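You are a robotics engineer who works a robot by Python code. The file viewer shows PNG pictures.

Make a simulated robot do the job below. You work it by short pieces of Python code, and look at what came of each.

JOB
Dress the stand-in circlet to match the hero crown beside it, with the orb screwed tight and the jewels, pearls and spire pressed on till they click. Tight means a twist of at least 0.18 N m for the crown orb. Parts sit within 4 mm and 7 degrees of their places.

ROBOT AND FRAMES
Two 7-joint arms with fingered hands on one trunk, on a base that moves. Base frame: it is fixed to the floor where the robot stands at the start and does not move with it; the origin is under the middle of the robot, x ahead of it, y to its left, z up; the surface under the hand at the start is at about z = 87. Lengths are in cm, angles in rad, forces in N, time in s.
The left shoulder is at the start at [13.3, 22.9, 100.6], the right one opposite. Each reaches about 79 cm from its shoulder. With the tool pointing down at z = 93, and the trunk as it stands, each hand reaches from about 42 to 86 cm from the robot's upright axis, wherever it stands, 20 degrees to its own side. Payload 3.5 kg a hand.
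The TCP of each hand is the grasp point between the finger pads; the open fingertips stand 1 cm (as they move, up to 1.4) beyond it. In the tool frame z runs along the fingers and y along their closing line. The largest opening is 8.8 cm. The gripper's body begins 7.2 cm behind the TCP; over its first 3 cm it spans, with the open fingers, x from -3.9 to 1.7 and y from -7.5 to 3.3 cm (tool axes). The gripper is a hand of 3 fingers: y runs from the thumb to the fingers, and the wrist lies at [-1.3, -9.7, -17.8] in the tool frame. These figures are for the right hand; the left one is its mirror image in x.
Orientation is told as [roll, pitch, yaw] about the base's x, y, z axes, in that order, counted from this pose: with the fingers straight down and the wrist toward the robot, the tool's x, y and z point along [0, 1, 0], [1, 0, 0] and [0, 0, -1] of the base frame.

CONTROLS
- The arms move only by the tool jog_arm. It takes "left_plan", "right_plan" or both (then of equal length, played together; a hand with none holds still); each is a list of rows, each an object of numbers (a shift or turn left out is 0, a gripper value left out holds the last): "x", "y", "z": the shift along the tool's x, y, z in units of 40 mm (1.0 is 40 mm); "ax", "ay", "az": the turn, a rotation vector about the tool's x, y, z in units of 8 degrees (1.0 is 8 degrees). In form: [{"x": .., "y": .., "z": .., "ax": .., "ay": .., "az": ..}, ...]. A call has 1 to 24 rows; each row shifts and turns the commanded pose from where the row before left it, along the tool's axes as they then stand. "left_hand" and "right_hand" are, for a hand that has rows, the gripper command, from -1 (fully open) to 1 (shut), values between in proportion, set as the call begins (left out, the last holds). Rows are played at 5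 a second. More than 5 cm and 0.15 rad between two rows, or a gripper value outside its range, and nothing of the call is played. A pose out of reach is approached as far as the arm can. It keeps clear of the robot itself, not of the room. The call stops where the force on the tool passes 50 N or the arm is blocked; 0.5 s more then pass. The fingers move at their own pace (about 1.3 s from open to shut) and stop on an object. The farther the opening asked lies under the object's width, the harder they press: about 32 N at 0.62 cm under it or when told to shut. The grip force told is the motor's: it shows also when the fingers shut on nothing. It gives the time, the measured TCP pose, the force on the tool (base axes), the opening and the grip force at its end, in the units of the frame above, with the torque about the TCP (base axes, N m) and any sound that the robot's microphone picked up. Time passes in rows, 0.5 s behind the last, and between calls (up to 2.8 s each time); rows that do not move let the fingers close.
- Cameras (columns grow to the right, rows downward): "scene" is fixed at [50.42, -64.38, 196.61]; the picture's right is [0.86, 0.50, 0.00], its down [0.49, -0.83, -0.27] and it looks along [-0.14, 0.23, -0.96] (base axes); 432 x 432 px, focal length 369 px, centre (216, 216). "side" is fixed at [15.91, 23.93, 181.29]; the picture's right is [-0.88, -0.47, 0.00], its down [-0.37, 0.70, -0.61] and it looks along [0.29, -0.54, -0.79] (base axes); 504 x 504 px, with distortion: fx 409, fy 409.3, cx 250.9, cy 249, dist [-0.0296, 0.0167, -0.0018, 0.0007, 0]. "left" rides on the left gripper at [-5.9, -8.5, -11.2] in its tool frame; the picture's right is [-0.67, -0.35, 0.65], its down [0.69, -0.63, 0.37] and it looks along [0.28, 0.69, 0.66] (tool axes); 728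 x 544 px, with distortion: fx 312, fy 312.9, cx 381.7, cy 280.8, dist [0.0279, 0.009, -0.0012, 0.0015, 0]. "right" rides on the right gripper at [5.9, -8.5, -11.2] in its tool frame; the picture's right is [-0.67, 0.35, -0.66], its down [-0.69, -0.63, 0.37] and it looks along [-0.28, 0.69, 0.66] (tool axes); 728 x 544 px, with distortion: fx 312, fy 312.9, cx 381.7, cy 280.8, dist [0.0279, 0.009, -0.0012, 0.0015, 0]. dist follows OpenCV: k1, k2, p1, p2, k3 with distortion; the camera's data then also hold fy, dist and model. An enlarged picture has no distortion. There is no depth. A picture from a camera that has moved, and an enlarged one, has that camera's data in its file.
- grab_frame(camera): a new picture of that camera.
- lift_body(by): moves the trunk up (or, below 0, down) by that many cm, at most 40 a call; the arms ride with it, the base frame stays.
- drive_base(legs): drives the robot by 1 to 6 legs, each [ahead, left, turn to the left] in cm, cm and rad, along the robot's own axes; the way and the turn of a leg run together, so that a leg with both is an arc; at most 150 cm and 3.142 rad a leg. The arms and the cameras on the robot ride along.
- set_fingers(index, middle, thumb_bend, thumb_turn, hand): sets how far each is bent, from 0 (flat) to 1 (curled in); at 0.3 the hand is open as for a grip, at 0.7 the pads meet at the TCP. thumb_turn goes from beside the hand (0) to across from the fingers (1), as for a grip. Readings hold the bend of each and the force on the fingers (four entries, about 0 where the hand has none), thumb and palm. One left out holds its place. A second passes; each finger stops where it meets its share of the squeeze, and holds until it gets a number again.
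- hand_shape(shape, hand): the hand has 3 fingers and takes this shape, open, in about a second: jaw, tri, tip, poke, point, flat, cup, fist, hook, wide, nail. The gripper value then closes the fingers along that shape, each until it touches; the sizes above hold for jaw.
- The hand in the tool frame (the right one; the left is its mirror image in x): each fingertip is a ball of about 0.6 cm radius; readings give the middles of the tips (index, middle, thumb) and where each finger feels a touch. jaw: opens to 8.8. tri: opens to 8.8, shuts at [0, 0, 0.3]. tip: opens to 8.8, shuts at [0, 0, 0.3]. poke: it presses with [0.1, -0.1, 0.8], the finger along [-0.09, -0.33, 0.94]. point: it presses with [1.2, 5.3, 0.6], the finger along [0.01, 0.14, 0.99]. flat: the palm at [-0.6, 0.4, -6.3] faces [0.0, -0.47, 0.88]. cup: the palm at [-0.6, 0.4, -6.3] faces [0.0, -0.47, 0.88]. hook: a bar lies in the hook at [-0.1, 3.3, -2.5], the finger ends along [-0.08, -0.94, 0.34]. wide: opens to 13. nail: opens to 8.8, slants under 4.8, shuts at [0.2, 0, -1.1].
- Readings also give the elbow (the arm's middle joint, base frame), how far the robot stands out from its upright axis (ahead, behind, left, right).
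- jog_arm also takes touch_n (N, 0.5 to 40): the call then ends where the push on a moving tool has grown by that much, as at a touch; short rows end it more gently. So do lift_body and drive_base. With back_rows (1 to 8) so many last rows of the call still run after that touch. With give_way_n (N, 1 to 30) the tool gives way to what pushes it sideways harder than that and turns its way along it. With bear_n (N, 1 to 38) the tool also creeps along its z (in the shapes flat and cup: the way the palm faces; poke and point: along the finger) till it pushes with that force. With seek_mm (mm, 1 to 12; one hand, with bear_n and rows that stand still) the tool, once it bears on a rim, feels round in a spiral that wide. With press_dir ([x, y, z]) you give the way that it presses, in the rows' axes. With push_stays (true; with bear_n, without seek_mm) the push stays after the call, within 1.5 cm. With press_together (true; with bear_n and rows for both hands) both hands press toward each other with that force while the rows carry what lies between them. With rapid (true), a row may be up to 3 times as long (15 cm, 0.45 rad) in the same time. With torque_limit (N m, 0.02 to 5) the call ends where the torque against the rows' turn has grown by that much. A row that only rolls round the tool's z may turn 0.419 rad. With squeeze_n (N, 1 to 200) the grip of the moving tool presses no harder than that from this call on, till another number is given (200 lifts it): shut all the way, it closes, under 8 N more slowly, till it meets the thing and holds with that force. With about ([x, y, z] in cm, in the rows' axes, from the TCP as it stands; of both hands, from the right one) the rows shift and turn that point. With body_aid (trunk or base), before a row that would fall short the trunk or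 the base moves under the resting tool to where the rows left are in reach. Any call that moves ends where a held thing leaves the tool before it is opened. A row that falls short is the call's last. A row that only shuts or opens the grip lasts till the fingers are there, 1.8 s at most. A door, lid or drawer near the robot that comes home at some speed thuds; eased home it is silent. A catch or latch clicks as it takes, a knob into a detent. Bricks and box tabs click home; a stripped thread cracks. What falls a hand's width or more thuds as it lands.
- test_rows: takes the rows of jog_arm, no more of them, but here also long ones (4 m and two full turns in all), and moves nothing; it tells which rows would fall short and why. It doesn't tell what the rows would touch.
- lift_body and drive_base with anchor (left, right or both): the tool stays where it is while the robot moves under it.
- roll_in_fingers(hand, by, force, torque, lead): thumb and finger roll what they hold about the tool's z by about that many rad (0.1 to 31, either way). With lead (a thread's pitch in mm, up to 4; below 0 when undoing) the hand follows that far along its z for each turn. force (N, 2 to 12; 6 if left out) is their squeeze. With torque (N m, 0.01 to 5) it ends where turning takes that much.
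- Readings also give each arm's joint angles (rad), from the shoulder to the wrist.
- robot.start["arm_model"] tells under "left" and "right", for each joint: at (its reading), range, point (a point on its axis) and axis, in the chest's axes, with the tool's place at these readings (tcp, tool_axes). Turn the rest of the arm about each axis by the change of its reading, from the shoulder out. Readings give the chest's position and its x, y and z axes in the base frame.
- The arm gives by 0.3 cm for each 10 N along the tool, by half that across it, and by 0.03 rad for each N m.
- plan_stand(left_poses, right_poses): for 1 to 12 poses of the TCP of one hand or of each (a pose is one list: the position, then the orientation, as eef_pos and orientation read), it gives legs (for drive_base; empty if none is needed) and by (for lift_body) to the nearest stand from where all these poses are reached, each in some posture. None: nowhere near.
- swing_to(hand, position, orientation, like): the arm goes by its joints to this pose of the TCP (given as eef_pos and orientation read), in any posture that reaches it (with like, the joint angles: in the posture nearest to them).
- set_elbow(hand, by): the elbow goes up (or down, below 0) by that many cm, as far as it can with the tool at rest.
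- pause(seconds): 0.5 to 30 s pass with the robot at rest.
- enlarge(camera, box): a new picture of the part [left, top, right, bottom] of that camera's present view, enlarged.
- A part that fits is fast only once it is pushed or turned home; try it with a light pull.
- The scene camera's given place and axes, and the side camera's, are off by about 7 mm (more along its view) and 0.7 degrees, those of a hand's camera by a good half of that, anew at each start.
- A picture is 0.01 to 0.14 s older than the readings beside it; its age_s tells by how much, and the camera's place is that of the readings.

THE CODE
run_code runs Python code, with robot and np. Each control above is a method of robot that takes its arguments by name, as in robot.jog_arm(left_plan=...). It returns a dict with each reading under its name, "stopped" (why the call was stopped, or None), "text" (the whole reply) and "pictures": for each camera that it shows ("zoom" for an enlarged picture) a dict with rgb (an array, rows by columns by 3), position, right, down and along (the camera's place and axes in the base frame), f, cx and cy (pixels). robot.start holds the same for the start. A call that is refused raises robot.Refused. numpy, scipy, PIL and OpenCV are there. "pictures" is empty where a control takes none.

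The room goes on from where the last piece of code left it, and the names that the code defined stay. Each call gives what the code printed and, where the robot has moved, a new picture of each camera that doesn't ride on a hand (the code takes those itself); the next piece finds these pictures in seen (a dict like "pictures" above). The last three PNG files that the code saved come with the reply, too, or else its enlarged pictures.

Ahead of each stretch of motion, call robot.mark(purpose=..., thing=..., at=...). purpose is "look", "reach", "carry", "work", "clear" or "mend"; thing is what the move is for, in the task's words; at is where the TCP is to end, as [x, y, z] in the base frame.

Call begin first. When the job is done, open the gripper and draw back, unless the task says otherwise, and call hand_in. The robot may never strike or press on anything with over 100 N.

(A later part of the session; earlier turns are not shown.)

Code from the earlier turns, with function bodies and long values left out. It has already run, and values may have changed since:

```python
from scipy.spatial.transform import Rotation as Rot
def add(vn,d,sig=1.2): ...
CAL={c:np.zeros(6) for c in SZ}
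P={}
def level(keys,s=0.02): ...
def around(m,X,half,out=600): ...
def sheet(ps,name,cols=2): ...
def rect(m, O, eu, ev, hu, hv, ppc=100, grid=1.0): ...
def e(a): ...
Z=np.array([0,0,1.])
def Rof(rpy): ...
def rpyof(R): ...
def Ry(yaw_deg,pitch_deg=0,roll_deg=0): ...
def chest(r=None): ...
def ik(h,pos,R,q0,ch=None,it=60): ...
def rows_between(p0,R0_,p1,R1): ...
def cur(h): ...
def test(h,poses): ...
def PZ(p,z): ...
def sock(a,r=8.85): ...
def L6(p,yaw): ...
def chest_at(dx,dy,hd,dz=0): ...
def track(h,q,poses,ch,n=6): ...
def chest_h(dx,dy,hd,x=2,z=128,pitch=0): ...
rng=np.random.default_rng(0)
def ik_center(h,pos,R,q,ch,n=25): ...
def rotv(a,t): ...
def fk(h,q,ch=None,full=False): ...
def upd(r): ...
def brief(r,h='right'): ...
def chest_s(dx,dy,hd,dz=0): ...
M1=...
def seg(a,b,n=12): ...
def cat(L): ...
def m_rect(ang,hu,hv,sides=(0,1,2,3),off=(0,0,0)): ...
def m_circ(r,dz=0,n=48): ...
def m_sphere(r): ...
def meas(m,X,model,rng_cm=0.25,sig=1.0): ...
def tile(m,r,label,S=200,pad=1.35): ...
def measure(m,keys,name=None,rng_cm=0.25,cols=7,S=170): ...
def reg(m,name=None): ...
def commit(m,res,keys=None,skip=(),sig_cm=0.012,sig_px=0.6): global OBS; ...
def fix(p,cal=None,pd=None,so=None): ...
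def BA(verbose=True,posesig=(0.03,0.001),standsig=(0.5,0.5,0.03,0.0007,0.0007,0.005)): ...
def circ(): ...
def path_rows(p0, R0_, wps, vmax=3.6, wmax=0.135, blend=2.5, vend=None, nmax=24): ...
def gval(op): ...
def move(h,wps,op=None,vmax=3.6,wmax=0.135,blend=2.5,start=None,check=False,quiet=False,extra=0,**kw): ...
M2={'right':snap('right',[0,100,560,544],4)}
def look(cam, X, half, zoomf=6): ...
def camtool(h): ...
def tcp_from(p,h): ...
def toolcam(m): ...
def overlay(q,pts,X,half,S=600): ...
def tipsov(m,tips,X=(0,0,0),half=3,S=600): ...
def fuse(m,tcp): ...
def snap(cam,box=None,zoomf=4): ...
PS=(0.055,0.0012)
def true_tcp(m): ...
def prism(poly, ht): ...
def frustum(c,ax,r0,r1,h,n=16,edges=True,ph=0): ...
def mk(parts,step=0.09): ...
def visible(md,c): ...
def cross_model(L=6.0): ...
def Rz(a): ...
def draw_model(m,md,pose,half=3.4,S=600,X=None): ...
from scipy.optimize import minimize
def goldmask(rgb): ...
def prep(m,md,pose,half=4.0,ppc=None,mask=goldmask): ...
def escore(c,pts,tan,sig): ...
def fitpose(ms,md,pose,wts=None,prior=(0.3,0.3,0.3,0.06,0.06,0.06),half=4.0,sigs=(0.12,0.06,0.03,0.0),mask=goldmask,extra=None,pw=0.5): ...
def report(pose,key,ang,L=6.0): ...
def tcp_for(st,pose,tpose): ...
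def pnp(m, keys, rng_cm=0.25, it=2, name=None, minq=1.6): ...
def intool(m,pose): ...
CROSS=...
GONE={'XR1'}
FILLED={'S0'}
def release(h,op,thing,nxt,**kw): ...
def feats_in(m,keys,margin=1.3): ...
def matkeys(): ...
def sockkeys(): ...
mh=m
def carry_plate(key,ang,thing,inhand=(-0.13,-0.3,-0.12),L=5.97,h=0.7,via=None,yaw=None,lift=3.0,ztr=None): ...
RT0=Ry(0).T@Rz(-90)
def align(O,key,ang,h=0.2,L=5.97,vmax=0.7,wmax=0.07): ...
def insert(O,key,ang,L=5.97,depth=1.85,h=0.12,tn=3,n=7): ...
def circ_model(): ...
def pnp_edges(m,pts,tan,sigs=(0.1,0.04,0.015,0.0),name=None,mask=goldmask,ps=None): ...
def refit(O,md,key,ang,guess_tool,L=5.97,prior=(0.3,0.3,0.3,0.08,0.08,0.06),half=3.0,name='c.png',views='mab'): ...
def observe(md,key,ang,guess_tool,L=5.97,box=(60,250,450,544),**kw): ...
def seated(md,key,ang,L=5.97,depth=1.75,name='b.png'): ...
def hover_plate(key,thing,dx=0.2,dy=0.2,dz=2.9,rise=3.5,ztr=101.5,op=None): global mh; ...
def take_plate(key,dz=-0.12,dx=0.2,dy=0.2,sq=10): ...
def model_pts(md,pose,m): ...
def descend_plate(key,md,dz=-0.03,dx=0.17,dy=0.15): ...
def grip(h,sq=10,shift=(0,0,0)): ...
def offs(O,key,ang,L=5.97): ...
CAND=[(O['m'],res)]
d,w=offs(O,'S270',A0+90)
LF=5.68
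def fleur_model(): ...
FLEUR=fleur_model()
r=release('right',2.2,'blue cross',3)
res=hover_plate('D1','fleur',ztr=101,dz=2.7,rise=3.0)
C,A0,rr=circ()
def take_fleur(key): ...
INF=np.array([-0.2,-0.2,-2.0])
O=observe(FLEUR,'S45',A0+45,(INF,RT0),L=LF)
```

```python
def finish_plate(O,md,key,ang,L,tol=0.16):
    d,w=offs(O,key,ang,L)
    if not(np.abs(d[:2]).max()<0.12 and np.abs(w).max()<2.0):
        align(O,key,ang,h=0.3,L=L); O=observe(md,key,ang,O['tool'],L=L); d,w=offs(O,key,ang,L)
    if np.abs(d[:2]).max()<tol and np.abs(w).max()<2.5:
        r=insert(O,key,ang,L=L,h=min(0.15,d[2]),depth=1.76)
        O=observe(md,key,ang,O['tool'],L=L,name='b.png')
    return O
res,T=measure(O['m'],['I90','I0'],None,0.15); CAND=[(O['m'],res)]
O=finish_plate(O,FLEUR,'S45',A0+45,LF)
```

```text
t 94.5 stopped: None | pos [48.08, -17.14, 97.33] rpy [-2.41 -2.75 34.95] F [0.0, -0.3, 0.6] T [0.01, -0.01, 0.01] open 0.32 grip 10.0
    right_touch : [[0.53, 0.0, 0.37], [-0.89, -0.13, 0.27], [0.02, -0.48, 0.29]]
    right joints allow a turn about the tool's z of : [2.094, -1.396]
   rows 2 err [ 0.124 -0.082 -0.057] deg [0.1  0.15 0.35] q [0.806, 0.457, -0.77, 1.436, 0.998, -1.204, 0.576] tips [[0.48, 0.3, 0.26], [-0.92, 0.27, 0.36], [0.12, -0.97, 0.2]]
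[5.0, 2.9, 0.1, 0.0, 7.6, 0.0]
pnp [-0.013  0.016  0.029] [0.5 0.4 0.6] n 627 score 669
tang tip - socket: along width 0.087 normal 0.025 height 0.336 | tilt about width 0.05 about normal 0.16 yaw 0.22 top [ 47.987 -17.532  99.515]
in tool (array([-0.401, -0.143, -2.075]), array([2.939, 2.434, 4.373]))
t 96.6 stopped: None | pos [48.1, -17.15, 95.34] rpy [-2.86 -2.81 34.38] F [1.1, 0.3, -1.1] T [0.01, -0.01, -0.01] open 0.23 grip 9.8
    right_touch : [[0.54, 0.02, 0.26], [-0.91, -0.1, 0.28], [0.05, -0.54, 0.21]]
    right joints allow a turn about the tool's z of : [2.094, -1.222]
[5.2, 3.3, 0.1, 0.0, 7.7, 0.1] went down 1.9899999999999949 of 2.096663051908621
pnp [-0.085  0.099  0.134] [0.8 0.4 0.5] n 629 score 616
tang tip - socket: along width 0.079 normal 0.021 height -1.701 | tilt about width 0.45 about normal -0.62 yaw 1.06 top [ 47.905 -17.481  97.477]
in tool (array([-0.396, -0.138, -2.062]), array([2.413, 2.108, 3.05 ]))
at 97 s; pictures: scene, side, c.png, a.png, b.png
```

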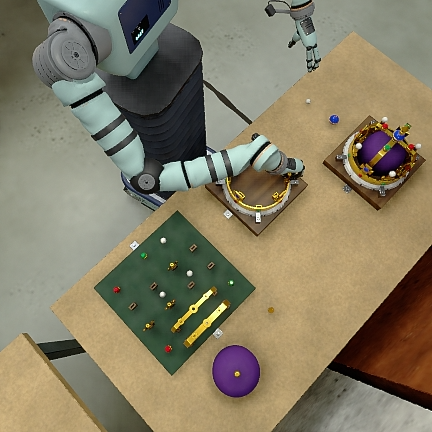

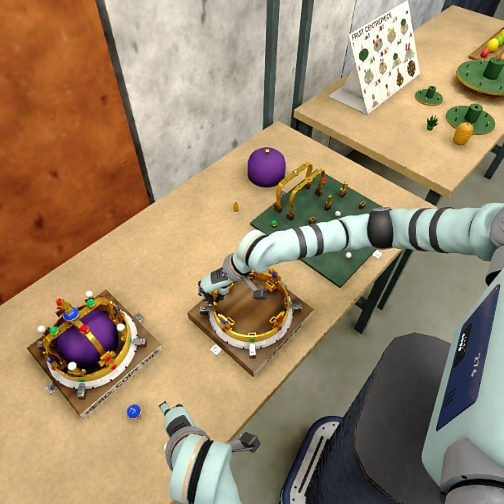

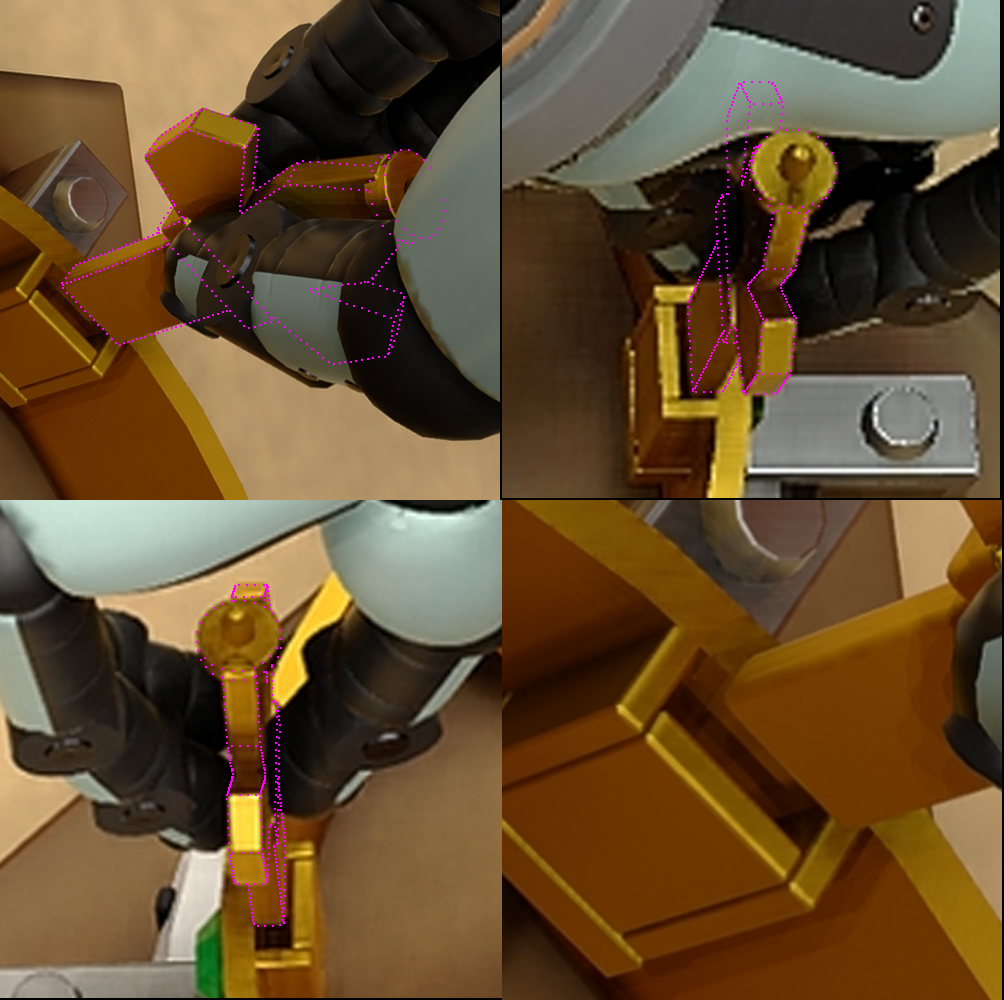

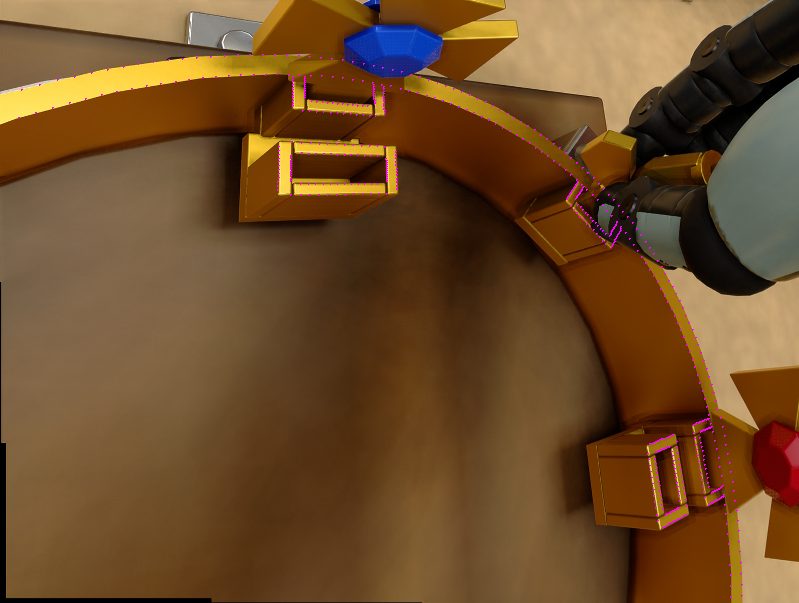

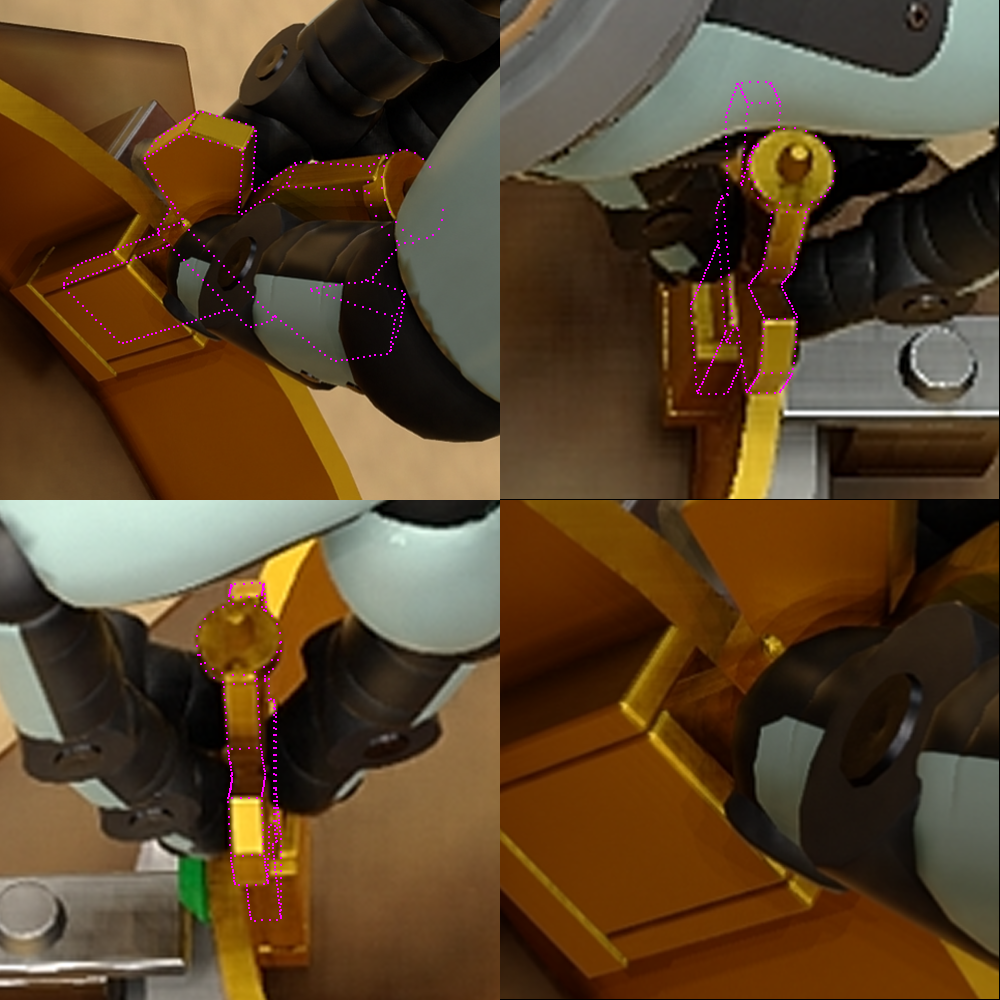

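```python
FILLED.add('S45')
for m_,res_ in CAND: commit(m_,res_)
CAND=[]
def observe(md,key,ang,guess_tool,L=5.97,box=(60,250,450,544),**kw):
    m=snap('right',list(box),4); pnp_edges(m,*circ_model()); st=true_tcp(m)
    X=st[0]+st[1]@(guess_tool[0]+guess_tool[1]@md['pts'].mean(0))
    return refit(dict(m=m,a=look('scene',X,4),b=look('side',X,4)),md,key,ang,guess_tool,L,**kw)
def refit(O,md,key,ang,guess_tool,L=5.97,prior=(0.3,0.3,0.3,0.08,0.08,0.06),half=3.0,name='c.png',views='mab'):
    m=O['m']; st=true_tcp(m); guess=(st[0]+st[1]@guess_tool[0],st[1]@guess_tool[1])
    f=fitpose([O[v] for v in views],md,guess,prior=prior); report(f,key,ang,L); print('in tool',intool(m,f))
    sheet([draw_model(O[v],md,f,half,380) for v in 'mab'],name,3)
    O.update(st=st,f=f,tool=(st[1].T@(f[0]-st[0]),st[1].T@f[1])); return O
def hover_fleur(key,rise=4.5,ztr=101.5):
    global mh
    Rg=Ry(A0); g=P[key]+Rg[:,0]*0.2+Rg[:,1]*0.15; p,R=cur('right')
    robot.mark(purpose='reach',thing='fleur',at=[float(v) for v in g-Z*2])
    d=(g-p)*[1,1,0]; d/=np.linalg.norm(d)
    r=move('right',[(p+Z*rise,R),(PZ(p+d*1.5,ztr),R),(PZ(g-d*4,ztr-1),Rg),(g+Z*5,Rg),(g+Z*2.7,Rg)],check=True)
    mh=look('right',P[key]-Z*2,3.2,4); pnp_edges(mh,*model_pts(FLEUR,(P[key],Rz(A0-90)),mh),sigs=(0.15,0.08,0.03,0.0))
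    sheet([draw_model(mh,FLEUR,(P[key],Rz(A0-90)),3,380)],'a.png',1)
r=release('right',2.3,'fleur',4.5); print(r['right_opening'])
hover_fleur('D2')
f=seated(FLEUR,'S45',A0+45,LF)
```

```text
2.55
t 101.9 stopped: None | pos [31.87, -56.71, 95.31] rpy [  0.17  -0.11 -14.27] F [-0.5, 0.3, 0.3] T [-0.01, 0.03, -0.01] open 2.56 grip 0.1
    right joints allow a turn about the tool's z of : [2.793, -4.712]
   rows 17 err [ 0.004 -0.032 -0.005] deg [ 0.14 -0.15  0.44] q [-0.098, 1.162, -0.166, 1.899, 0.969, -1.093, 1.04] tips [[0.58, 1.72, 0.26], [-0.89, 1.74, 0.23], [0.04, -1.89, 0.24]]
pnp [0.007 0.018 0.03 ] [ 0.1  0.6 -0. ] n 387 score 127
tang tip - socket: along width -0.015 normal 0.046 height -1.714 | tilt about width 0.90 about normal 0.44 yaw 0.03 top [ 47.894 -17.5    97.464]
at 102 s; pictures: scene, side, a.png, b.png
```

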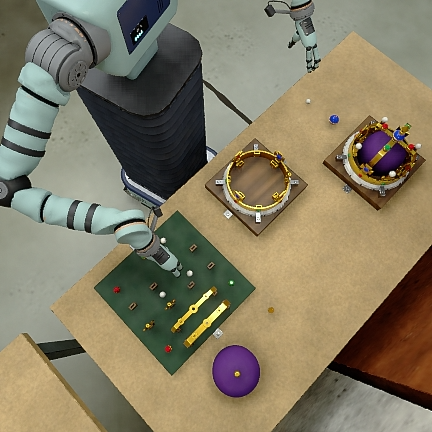

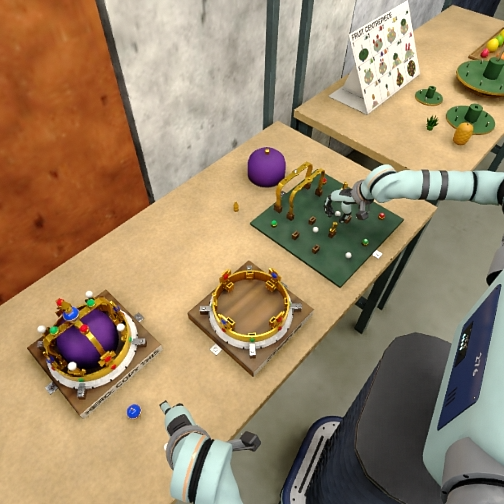

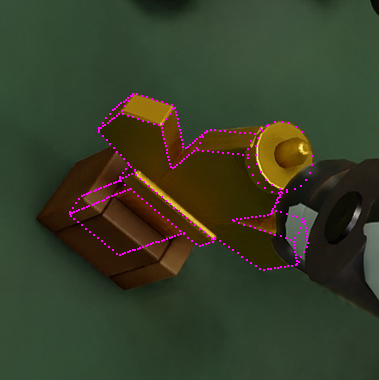

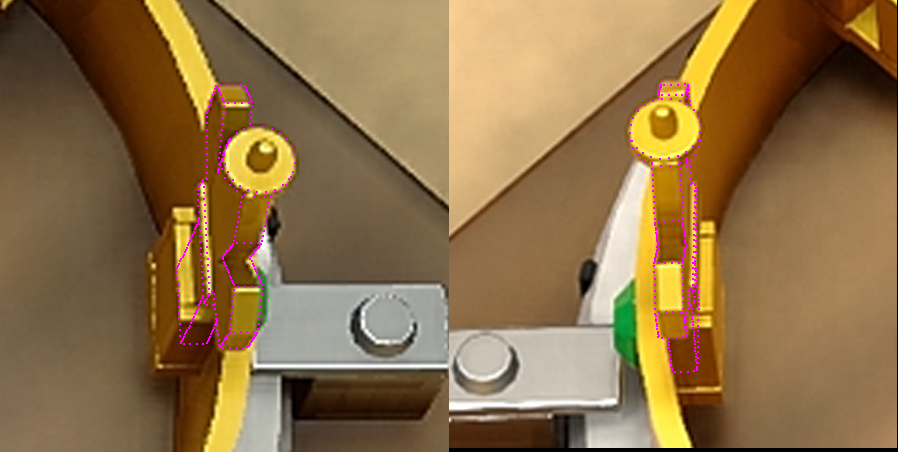

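```python
def carry_plate(key,ang,thing,inhand,L=5.97,h=0.7,via=None,yaw=None,lift=3.2,ztr=None,vmax=3.4,wmax=0.145):
    p,R=cur('right'); Rn=Ry(ang if yaw is None else yaw)
    tg=P[key]+Z*(L+h)-Rn@np.array(inhand); ztr=ztr or tg[2]+1.8
    robot.mark(purpose='carry',thing=thing,at=[float(v) for v in tg-Z*(h+1.75)])
    d=(tg-p)*[1,1,0]; d/=np.linalg.norm(d); w=Rot.from_matrix(Rn@R.T).as_rotvec(); Rm=lambda s:Rot.from_rotvec(s*w).as_matrix()@R
    wps=[(p+Z*1.4,R),(p+Z*lift,R),(PZ(p+d*1.0,p[2]+7.5),Rm(0.06)),(PZ(p+(tg-p)*0.4,ztr),Rm(0.42)),(PZ(tg,ztr),Rm(0.97)),(tg,Rn)]
    r=move('right',wps,vmax=vmax,wmax=wmax,check=True); print(r.get('right_touch'),r['right_finger forces'])
    return tg
def take_fleur(key):
    st=true_tcp(mh); Rg=Ry(A0); g=P[key]+Rg[:,0]*0.2+Rg[:,1]*0.15-Z*1.85
    r=move('right',[(g+Z*3.4,Rg),(g,Rg)],vmax=1.6,blend=1.0,start=st,touch_n=5)
    assert not r['stopped']
    r=grip('right',10); GONE.add(key)
    assert r['right_gripper_force']>5 and len(r['right_touch'])>=2
take_fleur('D2')
tg=carry_plate('S135',A0+135,'fleur',inhand=INF,L=LF,ztr=103)
O=observe(FLEUR,'S135',A0+135,(INF,RT0),L=LF)
```

```text
t 104.3 stopped: None | pos [31.76, -56.68, 90.58] rpy [  0.17   0.17 -14.84] F [0.5, 0.1, -0.1] T [-0.02, 0.01, -0.01] open 2.56 grip 0.1
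    right joints allow a turn about the tool's z of : [2.793, -0.524]
   rows 5 err [-0.106 -0.002 -0.185] deg [ 0.21  0.12 -0.13] q [-0.084, 1.059, -0.227, 1.796, 0.848, -1.011, 0.995] tips [[0.58, 1.72, 0.26], [-0.89, 1.74, 0.23], [0.04, -1.89, 0.24]]
grip: F [0.28, -0.27, 0.21] [1.2, -0.4, -0.2] open 0.12 grip 9.7 ff [3.3, 4.1, 0.0, 0.1, 6.4, 0.1] touch [[0.53, 0.06, 0.24], [-1.04, -0.04, 0.53], [0.05, -0.4, 0.22]] tips [[0.48, 0.48, 0.35], [-0.91, 0.39, 0.39], [-0.01, -0.79, 0.16]] None
t 110.6 stopped: None | pos [35.3, -14.09, 97.71] rpy [  0.29   0.   120.09] F [-0.3, -0.6, -0.9] T [0.03, 0.02, 0.02] open 0.16 grip 10.2
    right_touch : [[0.47, 0.22, 0.17], [-0.93, 0.08, 0.44], [-0.02, -0.34, 0.21]]
    right joints allow a turn about the tool's z of : [2.793, -3.316]
   rows 21 err [-0.309  0.134 -0.174] deg [-0.14  0.25 -0.2 ] q [0.915, 0.447, -0.867, 1.339, 2.094, -1.717, -0.742] tips [[0.51, 0.44, 0.29], [-0.96, 0.25, 0.32], [-0.04, -0.74, 0.22]]
[[0.47, 0.22, 0.17], [-0.93, 0.08, 0.44], [-0.02, -0.34, 0.21]] [4.9, 4.3, 0.0, 0.0, 8.9, 0.1]
pnp [-0.029 -0.015 -0.011] [-0.4  0.9 -0.3] n 635 score 718
tang tip - socket: along width -0.495 normal 0.047 height 0.635 | tilt about width -3.47 about normal 3.75 yaw -5.47 top [ 35.601 -14.029  99.796]
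in tool (array([-0.313, -0.001, -2.013]), array([3.532, 3.502, 5.24 ]))
at 111 s; pictures: scene, side, c.png
```

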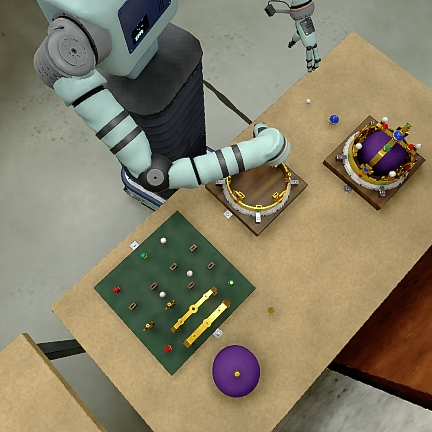

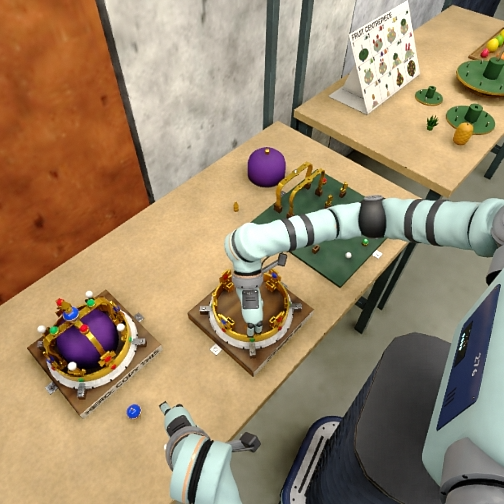

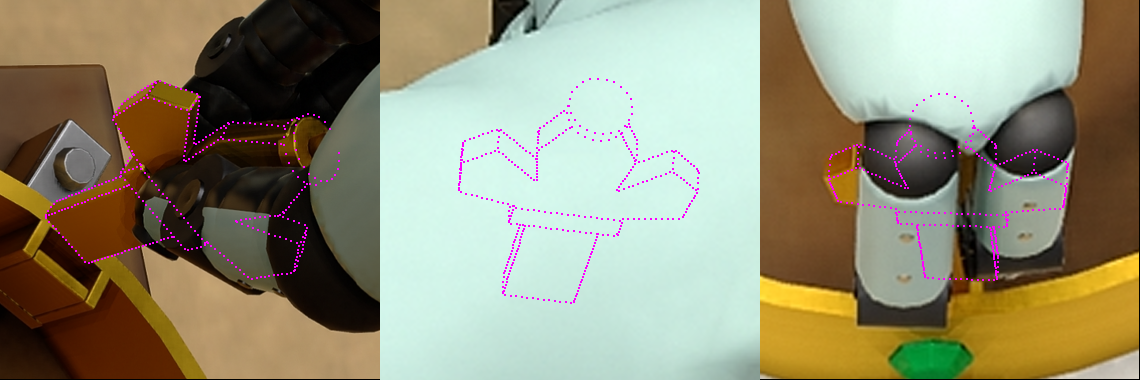

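```python
res,T=measure(O['m'],['I90','I180'],None,0.15); CAND=[(O['m'],res)]; print({k:(r['shift'],r['q']) for k,r in res.items()})
O=finish_plate(O,FLEUR,'S135',A0+135,LF)
```

```text
{'I90': (array([0., 0.]), np.float64(2.372979485553006)), 'I180': (array([-0.008, -0.003]), np.float64(3.5821371709050065))}
t 111.5 stopped: None | pos [35.88, -14.17, 97.46] rpy [ -3.67  -3.15 125.71] F [1.0, 0.4, 0.0] T [0.02, 0.0, 0.01] open 0.16 grip 10.3
    right_touch : [[0.54, 0.24, 0.19], [-0.91, 0.03, 0.45], [0.05, -0.38, 0.25]]
    right joints allow a turn about the tool's z of : [2.793, -3.142]
   rows 3 err [0.217 0.135 0.002] deg [-0.17 -0.13  0.06] q [0.897, 0.435, -0.826, 1.293, 2.142, -1.751, -0.897] tips [[0.51, 0.44, 0.29], [-0.96, 0.25, 0.32], [-0.04, -0.74, 0.22]]
[4.9, 4.3, 0.0, 0.0, 9.0, 0.0]
pnp [-0.019 -0.02   0.04 ] [-0.   0.7  0.6] n 632 score 722
tang tip - socket: along width 0.247 normal 0.019 height 0.214 | tilt about width 1.44 about normal -0.18 yaw -5.92 top [ 36.136 -14.289  99.396]
in tool (array([-0.359, -0.025, -1.769]), array([ 2.05 ,  3.127, 11.12 ]))
at 111 s; pictures: scene, side, c.png
```

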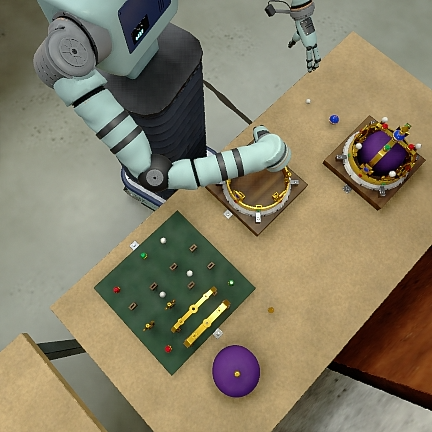

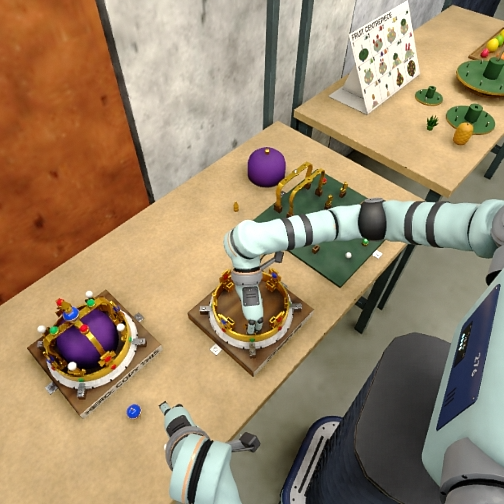

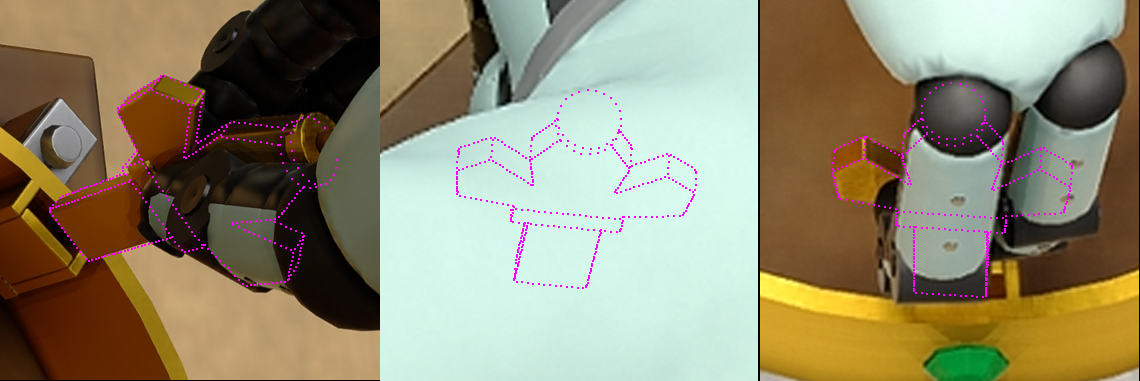

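```python
def fitpose(ms,md,pose,wts=None,prior=(0.3,0.3,0.3,0.06,0.06,0.06),half=4.0,chains=((0.12,0.06,0.03,0.0),(0.06,0.03,0.0),(0.02,0.0)),mask=goldmask,extra=None,pw=0.5):
    cs=[prep(m,md,pose,half,mask=mask) for m in ms]; wts=wts or [1]*len(ms); p0,R0_=pose; cen=md['pts'].mean(0); sc=np.array([1,1,1,0.4,0.4,0.4])*0.1; pr=np.array(prior)
    def ps(x):
        x=x*sc; R=R0_@Rot.from_rotvec(x[3:]).as_matrix(); return p0+R0_@(cen+x[:3])-R@cen,R
    outs=[]
    for sigs in chains:
        x=np.zeros(6)
        for sig in sigs:
            p,R=ps(x); vis=[visible(md,R.T@(c['position']-p)) for c in cs]
            def f(x):
                p,R=ps(x); s=0
                for c,v,w in zip(cs,vis,wts): s+=w*escore(c,md['pts'][v]@R.T+p,md['tan'][v]@R.T,sig)
                return -s*(1+sig*25)+pw*np.sum((x*sc/pr)**2)+(extra(p,R) if extra else 0)
            best=None
            for k in range(3):
                x1=x+(rng.normal(size=6)*np.minimum(sig*10+0.15,pr/sc) if k else 0)
                s=minimize(f,x1,method='Nelder-Mead',options=dict(initial_simplex=x1+np.vstack([np.zeros(6),np.diag(np.minimum(sig*10+0.25,pr/sc))]),xatol=0.02,fatol=0.02,maxfev=600))
                if best is None or s.fun<best.fun: best=s
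            x=best.x
        outs.append((best.fun,x))
    print('scores',[round(-o[0]) for o in outs])
    return ps(min(outs,key=lambda o:o[0])[1])
prev=(np.array([-0.313,-0.001,-2.013]),Rot.from_rotvec(np.radians([3.532,3.502,5.24])).as_matrix()@RT0)
O=refit(O,FLEUR,'S135',A0+135,prev,L=LF,prior=(0.1,0.1,0.1,0.03,0.03,0.03),views='mb')
```

```text
scores [167, 167, 167]
tang tip - socket: along width 0.187 normal -0.100 height 0.382 | tilt about width -0.11 about normal 0.13 yaw -1.42 top [ 36.1   -14.272  99.565]
in tool (array([-0.351,  0.019, -1.938]), array([3.445, 3.633, 6.589]))
at 111 s; pictures: c.png
```

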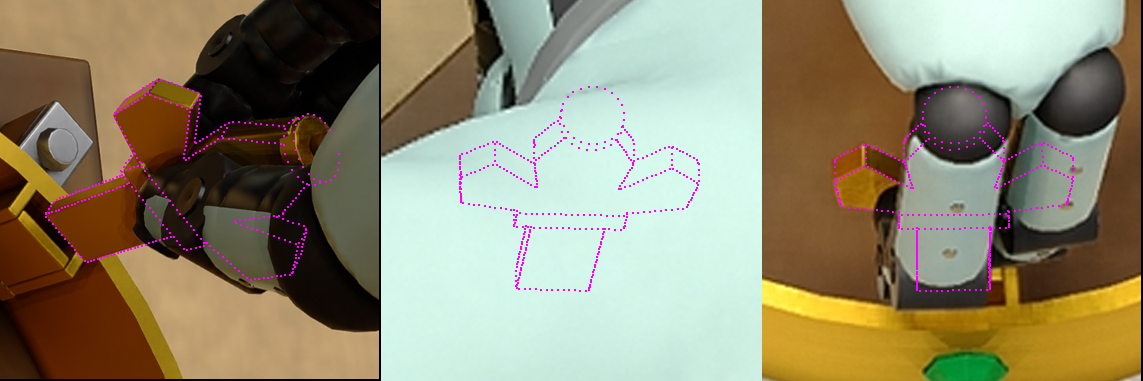

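```python
TIGHT=(0.12,0.12,0.12,0.04,0.04,0.04)
r=insert(O,'S135',A0+135,L=LF,h=0.22,depth=1.76)
O=observe(FLEUR,'S135',A0+135,O['tool'],L=LF,prior=TIGHT,views='mb')
```

```text
t 113.4 stopped: None | pos [35.93, -14.25, 95.57] rpy [ -3.78  -3.21 127.43] F [-1.6, -0.5, 0.4] T [0.01, 0.02, 0.01] open 0.16 grip 9.4
    right_touch : [[0.56, 0.12, 0.26], [-1.01, 0.01, 0.36], [0.0, -0.34, 0.14]]
    right joints allow a turn about the tool's z of : [2.618, -2.967]
[5.5, 4.3, 0.0, 0.0, 9.1, 0.0] went down 1.8900000000000006 of 2.142208228210052
pnp [-0.028 -0.033 -0.063] [-0.2  0.8  0.7] n 631 score 677
scores [135, 130, 140]
tang tip - socket: along width 0.053 normal 0.046 height -1.695 | tilt about width 1.83 about normal 1.02 yaw -0.22 top [ 36.084 -14.335  97.485]
in tool (array([-0.362, -0.046, -1.964]), array([1.641, 4.462, 7.305]))
at 113 s; pictures: scene, side, c.png
```

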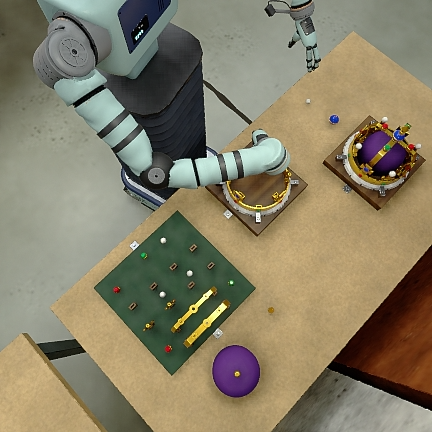

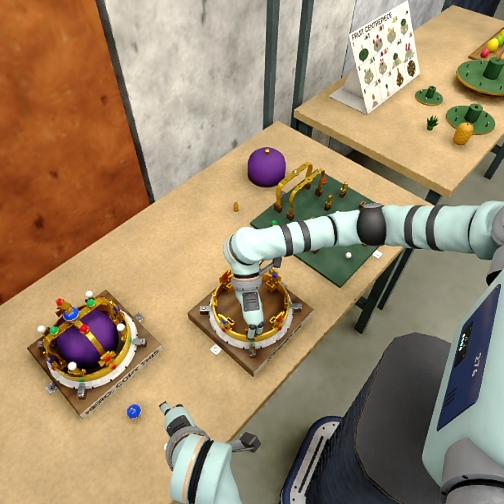

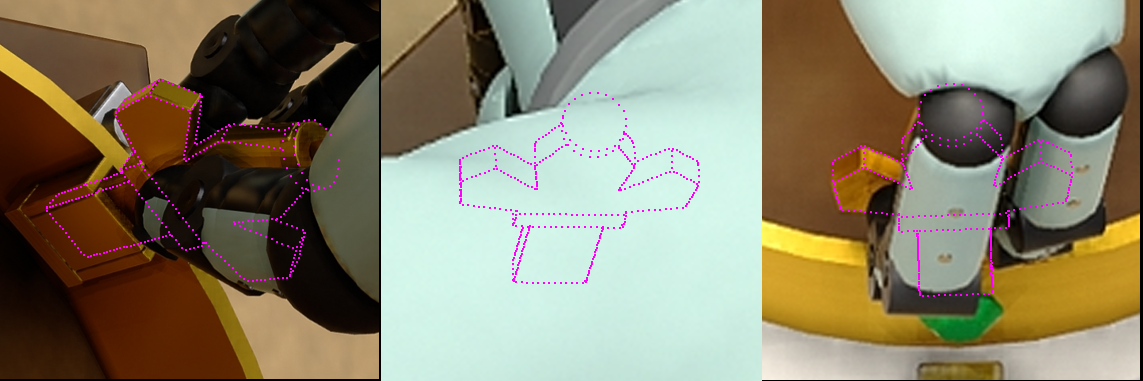

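```python
FILLED.add('S135')
for m_,res_ in CAND: commit(m_,res_)
CAND=[]
r=release('right',2.0,'fleur',4.5); print(r['right_opening'])
sd=BA(posesig=PS,verbose=False); C,A0,rr=circ(); print(C,A0,CAL['right'])
hover_fleur('D3',ztr=102)
f=seated(FLEUR,'S135',A0+135,LF)
print(true_tcp(mh)[0]-P['D3'])
```

```text
2.0
[ 40.33  -21.897  93.487] -14.724764727752836 [-0.072  0.098 -0.361  0.002 -0.002  0.   ]
t 121.1 stopped: None | pos [36.87, -66.36, 94.78] rpy [  0.23  -0.23 -14.5 ] F [0.1, -0.1, 0.8] T [0.01, 0.02, -0.01] open 2.0 grip 0.2
    right joints allow a turn about the tool's z of : [2.269, -1.396]
   rows 25 err [-0.199 -0.077 -0.522] deg [ 0.16 -0.28  0.23] q [0.122, 1.206, -0.276, 1.443, 1.229, -0.869, 0.604] tips [[0.59, 1.56, 0.3], [-0.88, 1.61, 0.31], [-0.04, -1.55, 0.13]]
pnp [0.039 0.038 0.085] [ 0.3 -0.4 -0.3] n 388 score 109
scores [449, 449, 449]
tang tip - socket: along width -0.018 normal 0.019 height -1.742 | tilt about width 2.66 about normal 0.13 yaw -0.04 top [ 36.013 -14.52   97.422]
[0.053 0.088 2.364]
at 121 s; pictures: scene, side, a.png, b.png
```

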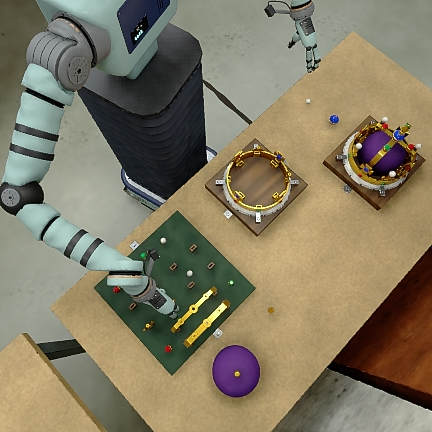

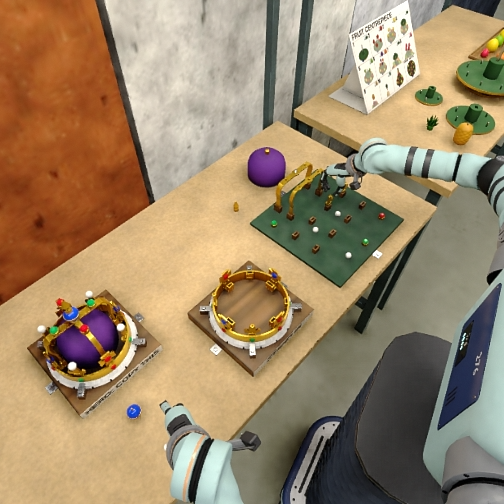

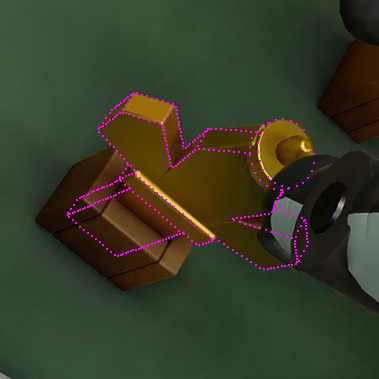

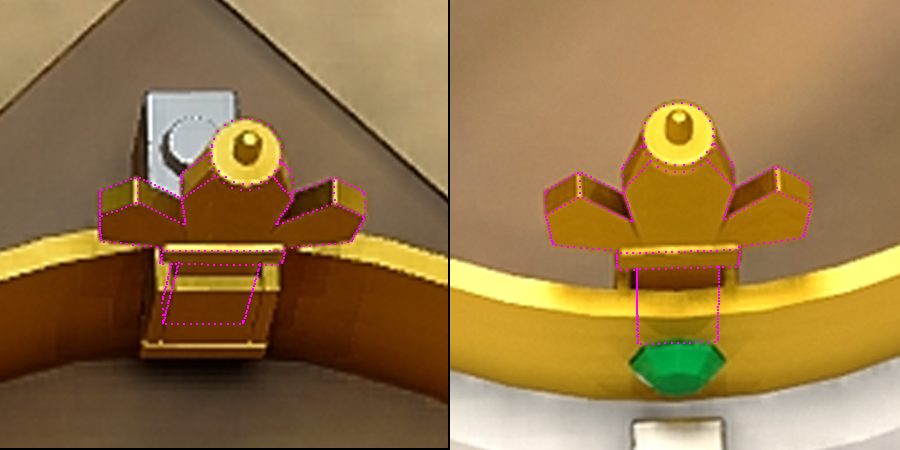

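```python
take_fleur('D3')
INF=np.array([-0.33,-0.08,-2.0]); RTF=Rot.from_rotvec(np.radians([3,3,4.5])).as_matrix()@RT0
def carry_fleur(key,ang,h=0.6,ztr=101.5):
    # aim with the tilt and turn that the fingers gave the last fleurs
    p,R=cur('right'); Rn=Rz(ang-90)@RTF.T; tg=P[key]+Z*(LF+h)-Rn@INF
    robot.mark(purpose='carry',thing='fleur',at=[float(v) for v in tg-Z*(h+1.75)])
    d=(tg-p)*[1,1,0]; d/=np.linalg.norm(d); w=Rot.from_matrix(Rn@R.T).as_rotvec(); Rm=lambda s:Rot.from_rotvec(s*w).as_matrix()@R
    wps=[(p+Z*1.4,R),(p+Z*3.2,R),(PZ(p+d*1.0,p[2]+8.5),R),(PZ(p+(tg-p)*0.4,ztr),Rm(0.35)),(PZ(tg,ztr),Rm(0.97)),(tg,Rn)]
    r=move('right',wps,vmax=3.4,wmax=0.145,check=True); print(r.get('right_touch'),r['right_finger forces'])
carry_fleur('S225',A0+45)
O=observe(FLEUR,'S225',A0+45,(INF,RTF),L=LF,prior=(0.2,0.2,0.2,0.06,0.06,0.06))
```

```text
t 123.2 stopped: None | pos [37.17, -66.34, 90.85] rpy [ -0.06   0.29 -15.07] F [0.1, 0.1, -0.1] T [-0.01, -0.03, 0.0] open 2.0 grip 0.2
    right joints allow a turn about the tool's z of : [2.094, -1.222]
   rows 4 err [ 0.101 -0.057  0.098] deg [ 0.02  0.29 -0.34] q [0.157, 1.114, -0.321, 1.335, 1.161, -0.812, 0.552] tips [[0.59, 1.56, 0.3], [-0.88, 1.61, 0.31], [-0.04, -1.55, 0.13]]
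grip: F [-0.31, 0.27, 0.29] [-0.6, 0.4, 0.1] open 0.19 grip 9.5 ff [3.8, 3.3, 0.1, 0.1, 7.9, 0.0] touch [[0.38, 0.03, 0.27], [-0.97, 0.04, 0.3], [-0.08, -0.38, 0.2]] tips [[0.34, 0.39, 0.37], [-0.96, 0.33, 0.26], [0.01, -0.78, 0.14]] None
t 128.8 stopped: None | pos [32.76, -26.04, 97.41] rpy [-3.32 -2.75 34.89] F [0.6, -0.6, 0.8] T [-0.03, 0.03, -0.02] open 0.16 grip 10.2
    right_touch : [[0.49, 0.1, 0.27], [-0.89, -0.02, 0.32], [0.04, -0.29, 0.2]]
    right joints allow a turn about the tool's z of : [1.571, -4.712]
   rows 18 err [-0.006 -0.003 -0.348] deg [-0.24 -0.01  0.03] q [0.398, 0.836, -0.707, 2.14, 0.939, -1.323, 0.798] tips [[0.54, 0.49, 0.31], [-0.93, 0.44, 0.23], [0.03, -0.69, 0.17]]
[[0.49, 0.1, 0.27], [-0.89, -0.02, 0.32], [0.04, -0.29, 0.2]] [4.5, 3.6, 0.1, 0.0, 8.0, 0.0]
pnp [-0.101 -0.076  0.079] [0.4 0.2 1.5] n 813 score 204
scores [407, 407, 407]
tang tip - socket: along width 0.267 normal 0.024 height 0.131 | tilt about width 0.26 about normal -3.43 yaw 0.50 top [ 32.704 -26.261  99.287]
in tool (array([-0.254,  0.017, -1.669]), array([ 2.804, -0.228,  4.017]))
at 129 s; pictures: scene, side, c.png
```

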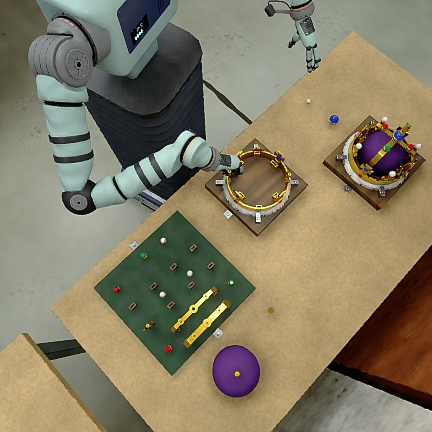

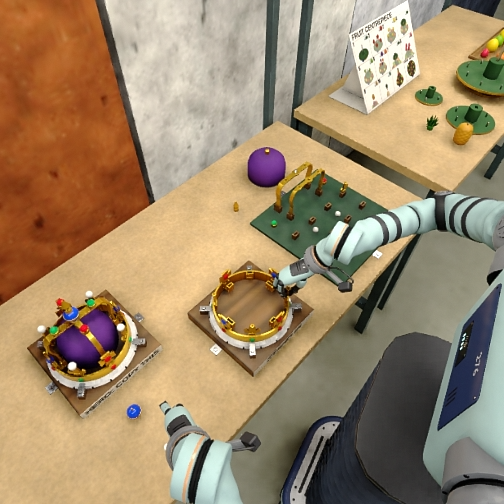

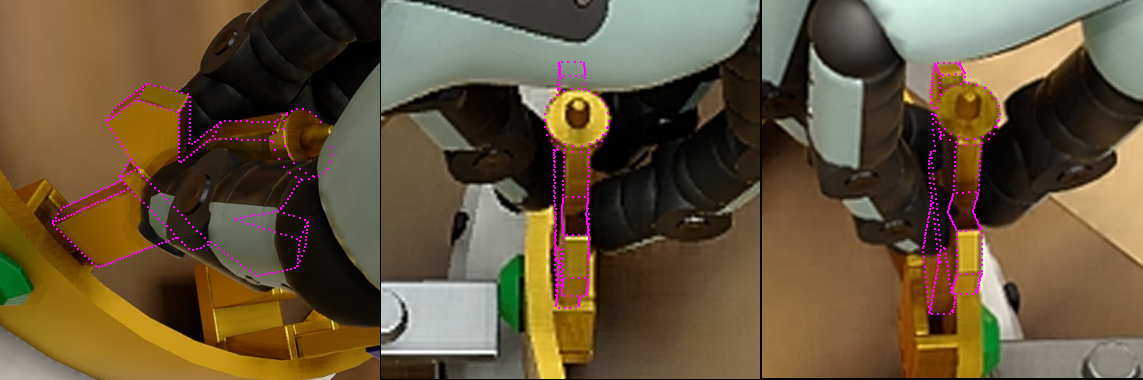

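```python
def finish_plate(O,md,key,ang,L,tol=0.2,h=0.22):
    d,w=offs(O,key,ang,L)
    if not(np.abs(d[:2]).max()<0.15 and np.abs(w).max()<2.0):
        align(O,key,ang,h=h,L=L); O=observe(md,key,ang,O['tool'],L=L,prior=TIGHT); d,w=offs(O,key,ang,L)
    if np.abs(d[:2]).max()<tol and np.abs(w).max()<2.5:
        r=insert(O,key,ang,L=L,h=min(0.18,d[2]),depth=1.76)
        O=observe(md,key,ang,O['tool'],L=L,name='b.png',prior=TIGHT)
    return O
O=finish_plate(O,FLEUR,'S225',A0+45,LF)
```

```text
t 130.0 stopped: None | pos [32.61, -25.95, 97.52] rpy [ 0.4  -2.98 34.32] F [-0.5, -0.5, 0.1] T [0.03, -0.01, -0.04] open 0.13 grip 10.1
    right_touch : [[0.5, 0.11, 0.29], [-0.89, 0.0, 0.35], [0.07, -0.29, 0.29]]
    right joints allow a turn about the tool's z of : [1.571, -4.712]
   rows 1 err [-0.042  0.122 -0.199] deg [0.32 0.01 0.04] q [0.393, 0.855, -0.688, 2.128, 0.997, -1.274, 0.78] tips [[0.54, 0.49, 0.31], [-0.93, 0.44, 0.23], [0.03, -0.69, 0.17]]
[4.5, 3.6, 0.1, 0.1, 8.0, 0.1]
pnp [-0.05  -0.077  0.137] [-0.3  0.   0.9] n 715 score 219
scores [417, 417, 417]
tang tip - socket: along width 0.071 normal -0.075 height 0.258 | tilt about width -0.19 about normal -0.54 yaw 0.33 top [ 32.703 -26.366  99.424]
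in tool (array([-0.211,  0.03 , -1.677]), array([ 3.169, -0.888,  3.752]))
t 132.1 stopped: None | pos [32.62, -25.92, 95.66] rpy [ 0.8  -2.86 33.8 ] F [-0.2, -0.4, -1.2] T [-0.02, -0.01, 0.03] open 0.14 grip 9.9
    right_touch : [[0.5, 0.14, 0.33], [-0.96, 0.0, 0.33], [-0.04, -0.31, 0.2]]
    right joints allow a turn about the tool's z of : [1.571, -4.712]
[4.5, 3.6, 0.0, 0.0, 8.2, 0.1] went down 1.8599999999999994 of 2.0155528538940075
pnp [-0.031 -0.083  0.105] [ 0.4 -0.1  0.6] n 463 score 181
scores [324, 324, 324]
tang tip - socket: along width -0.013 normal -0.023 height -1.665 | tilt about width -0.85 about normal -1.24 yaw -0.61 top [ 32.729 -26.173  97.499]
in tool (array([-0.158,  0.055, -1.67 ]), array([ 3.865, -2.182,  4.227]))
at 132 s; pictures: scene, side, c.png, b.png
```

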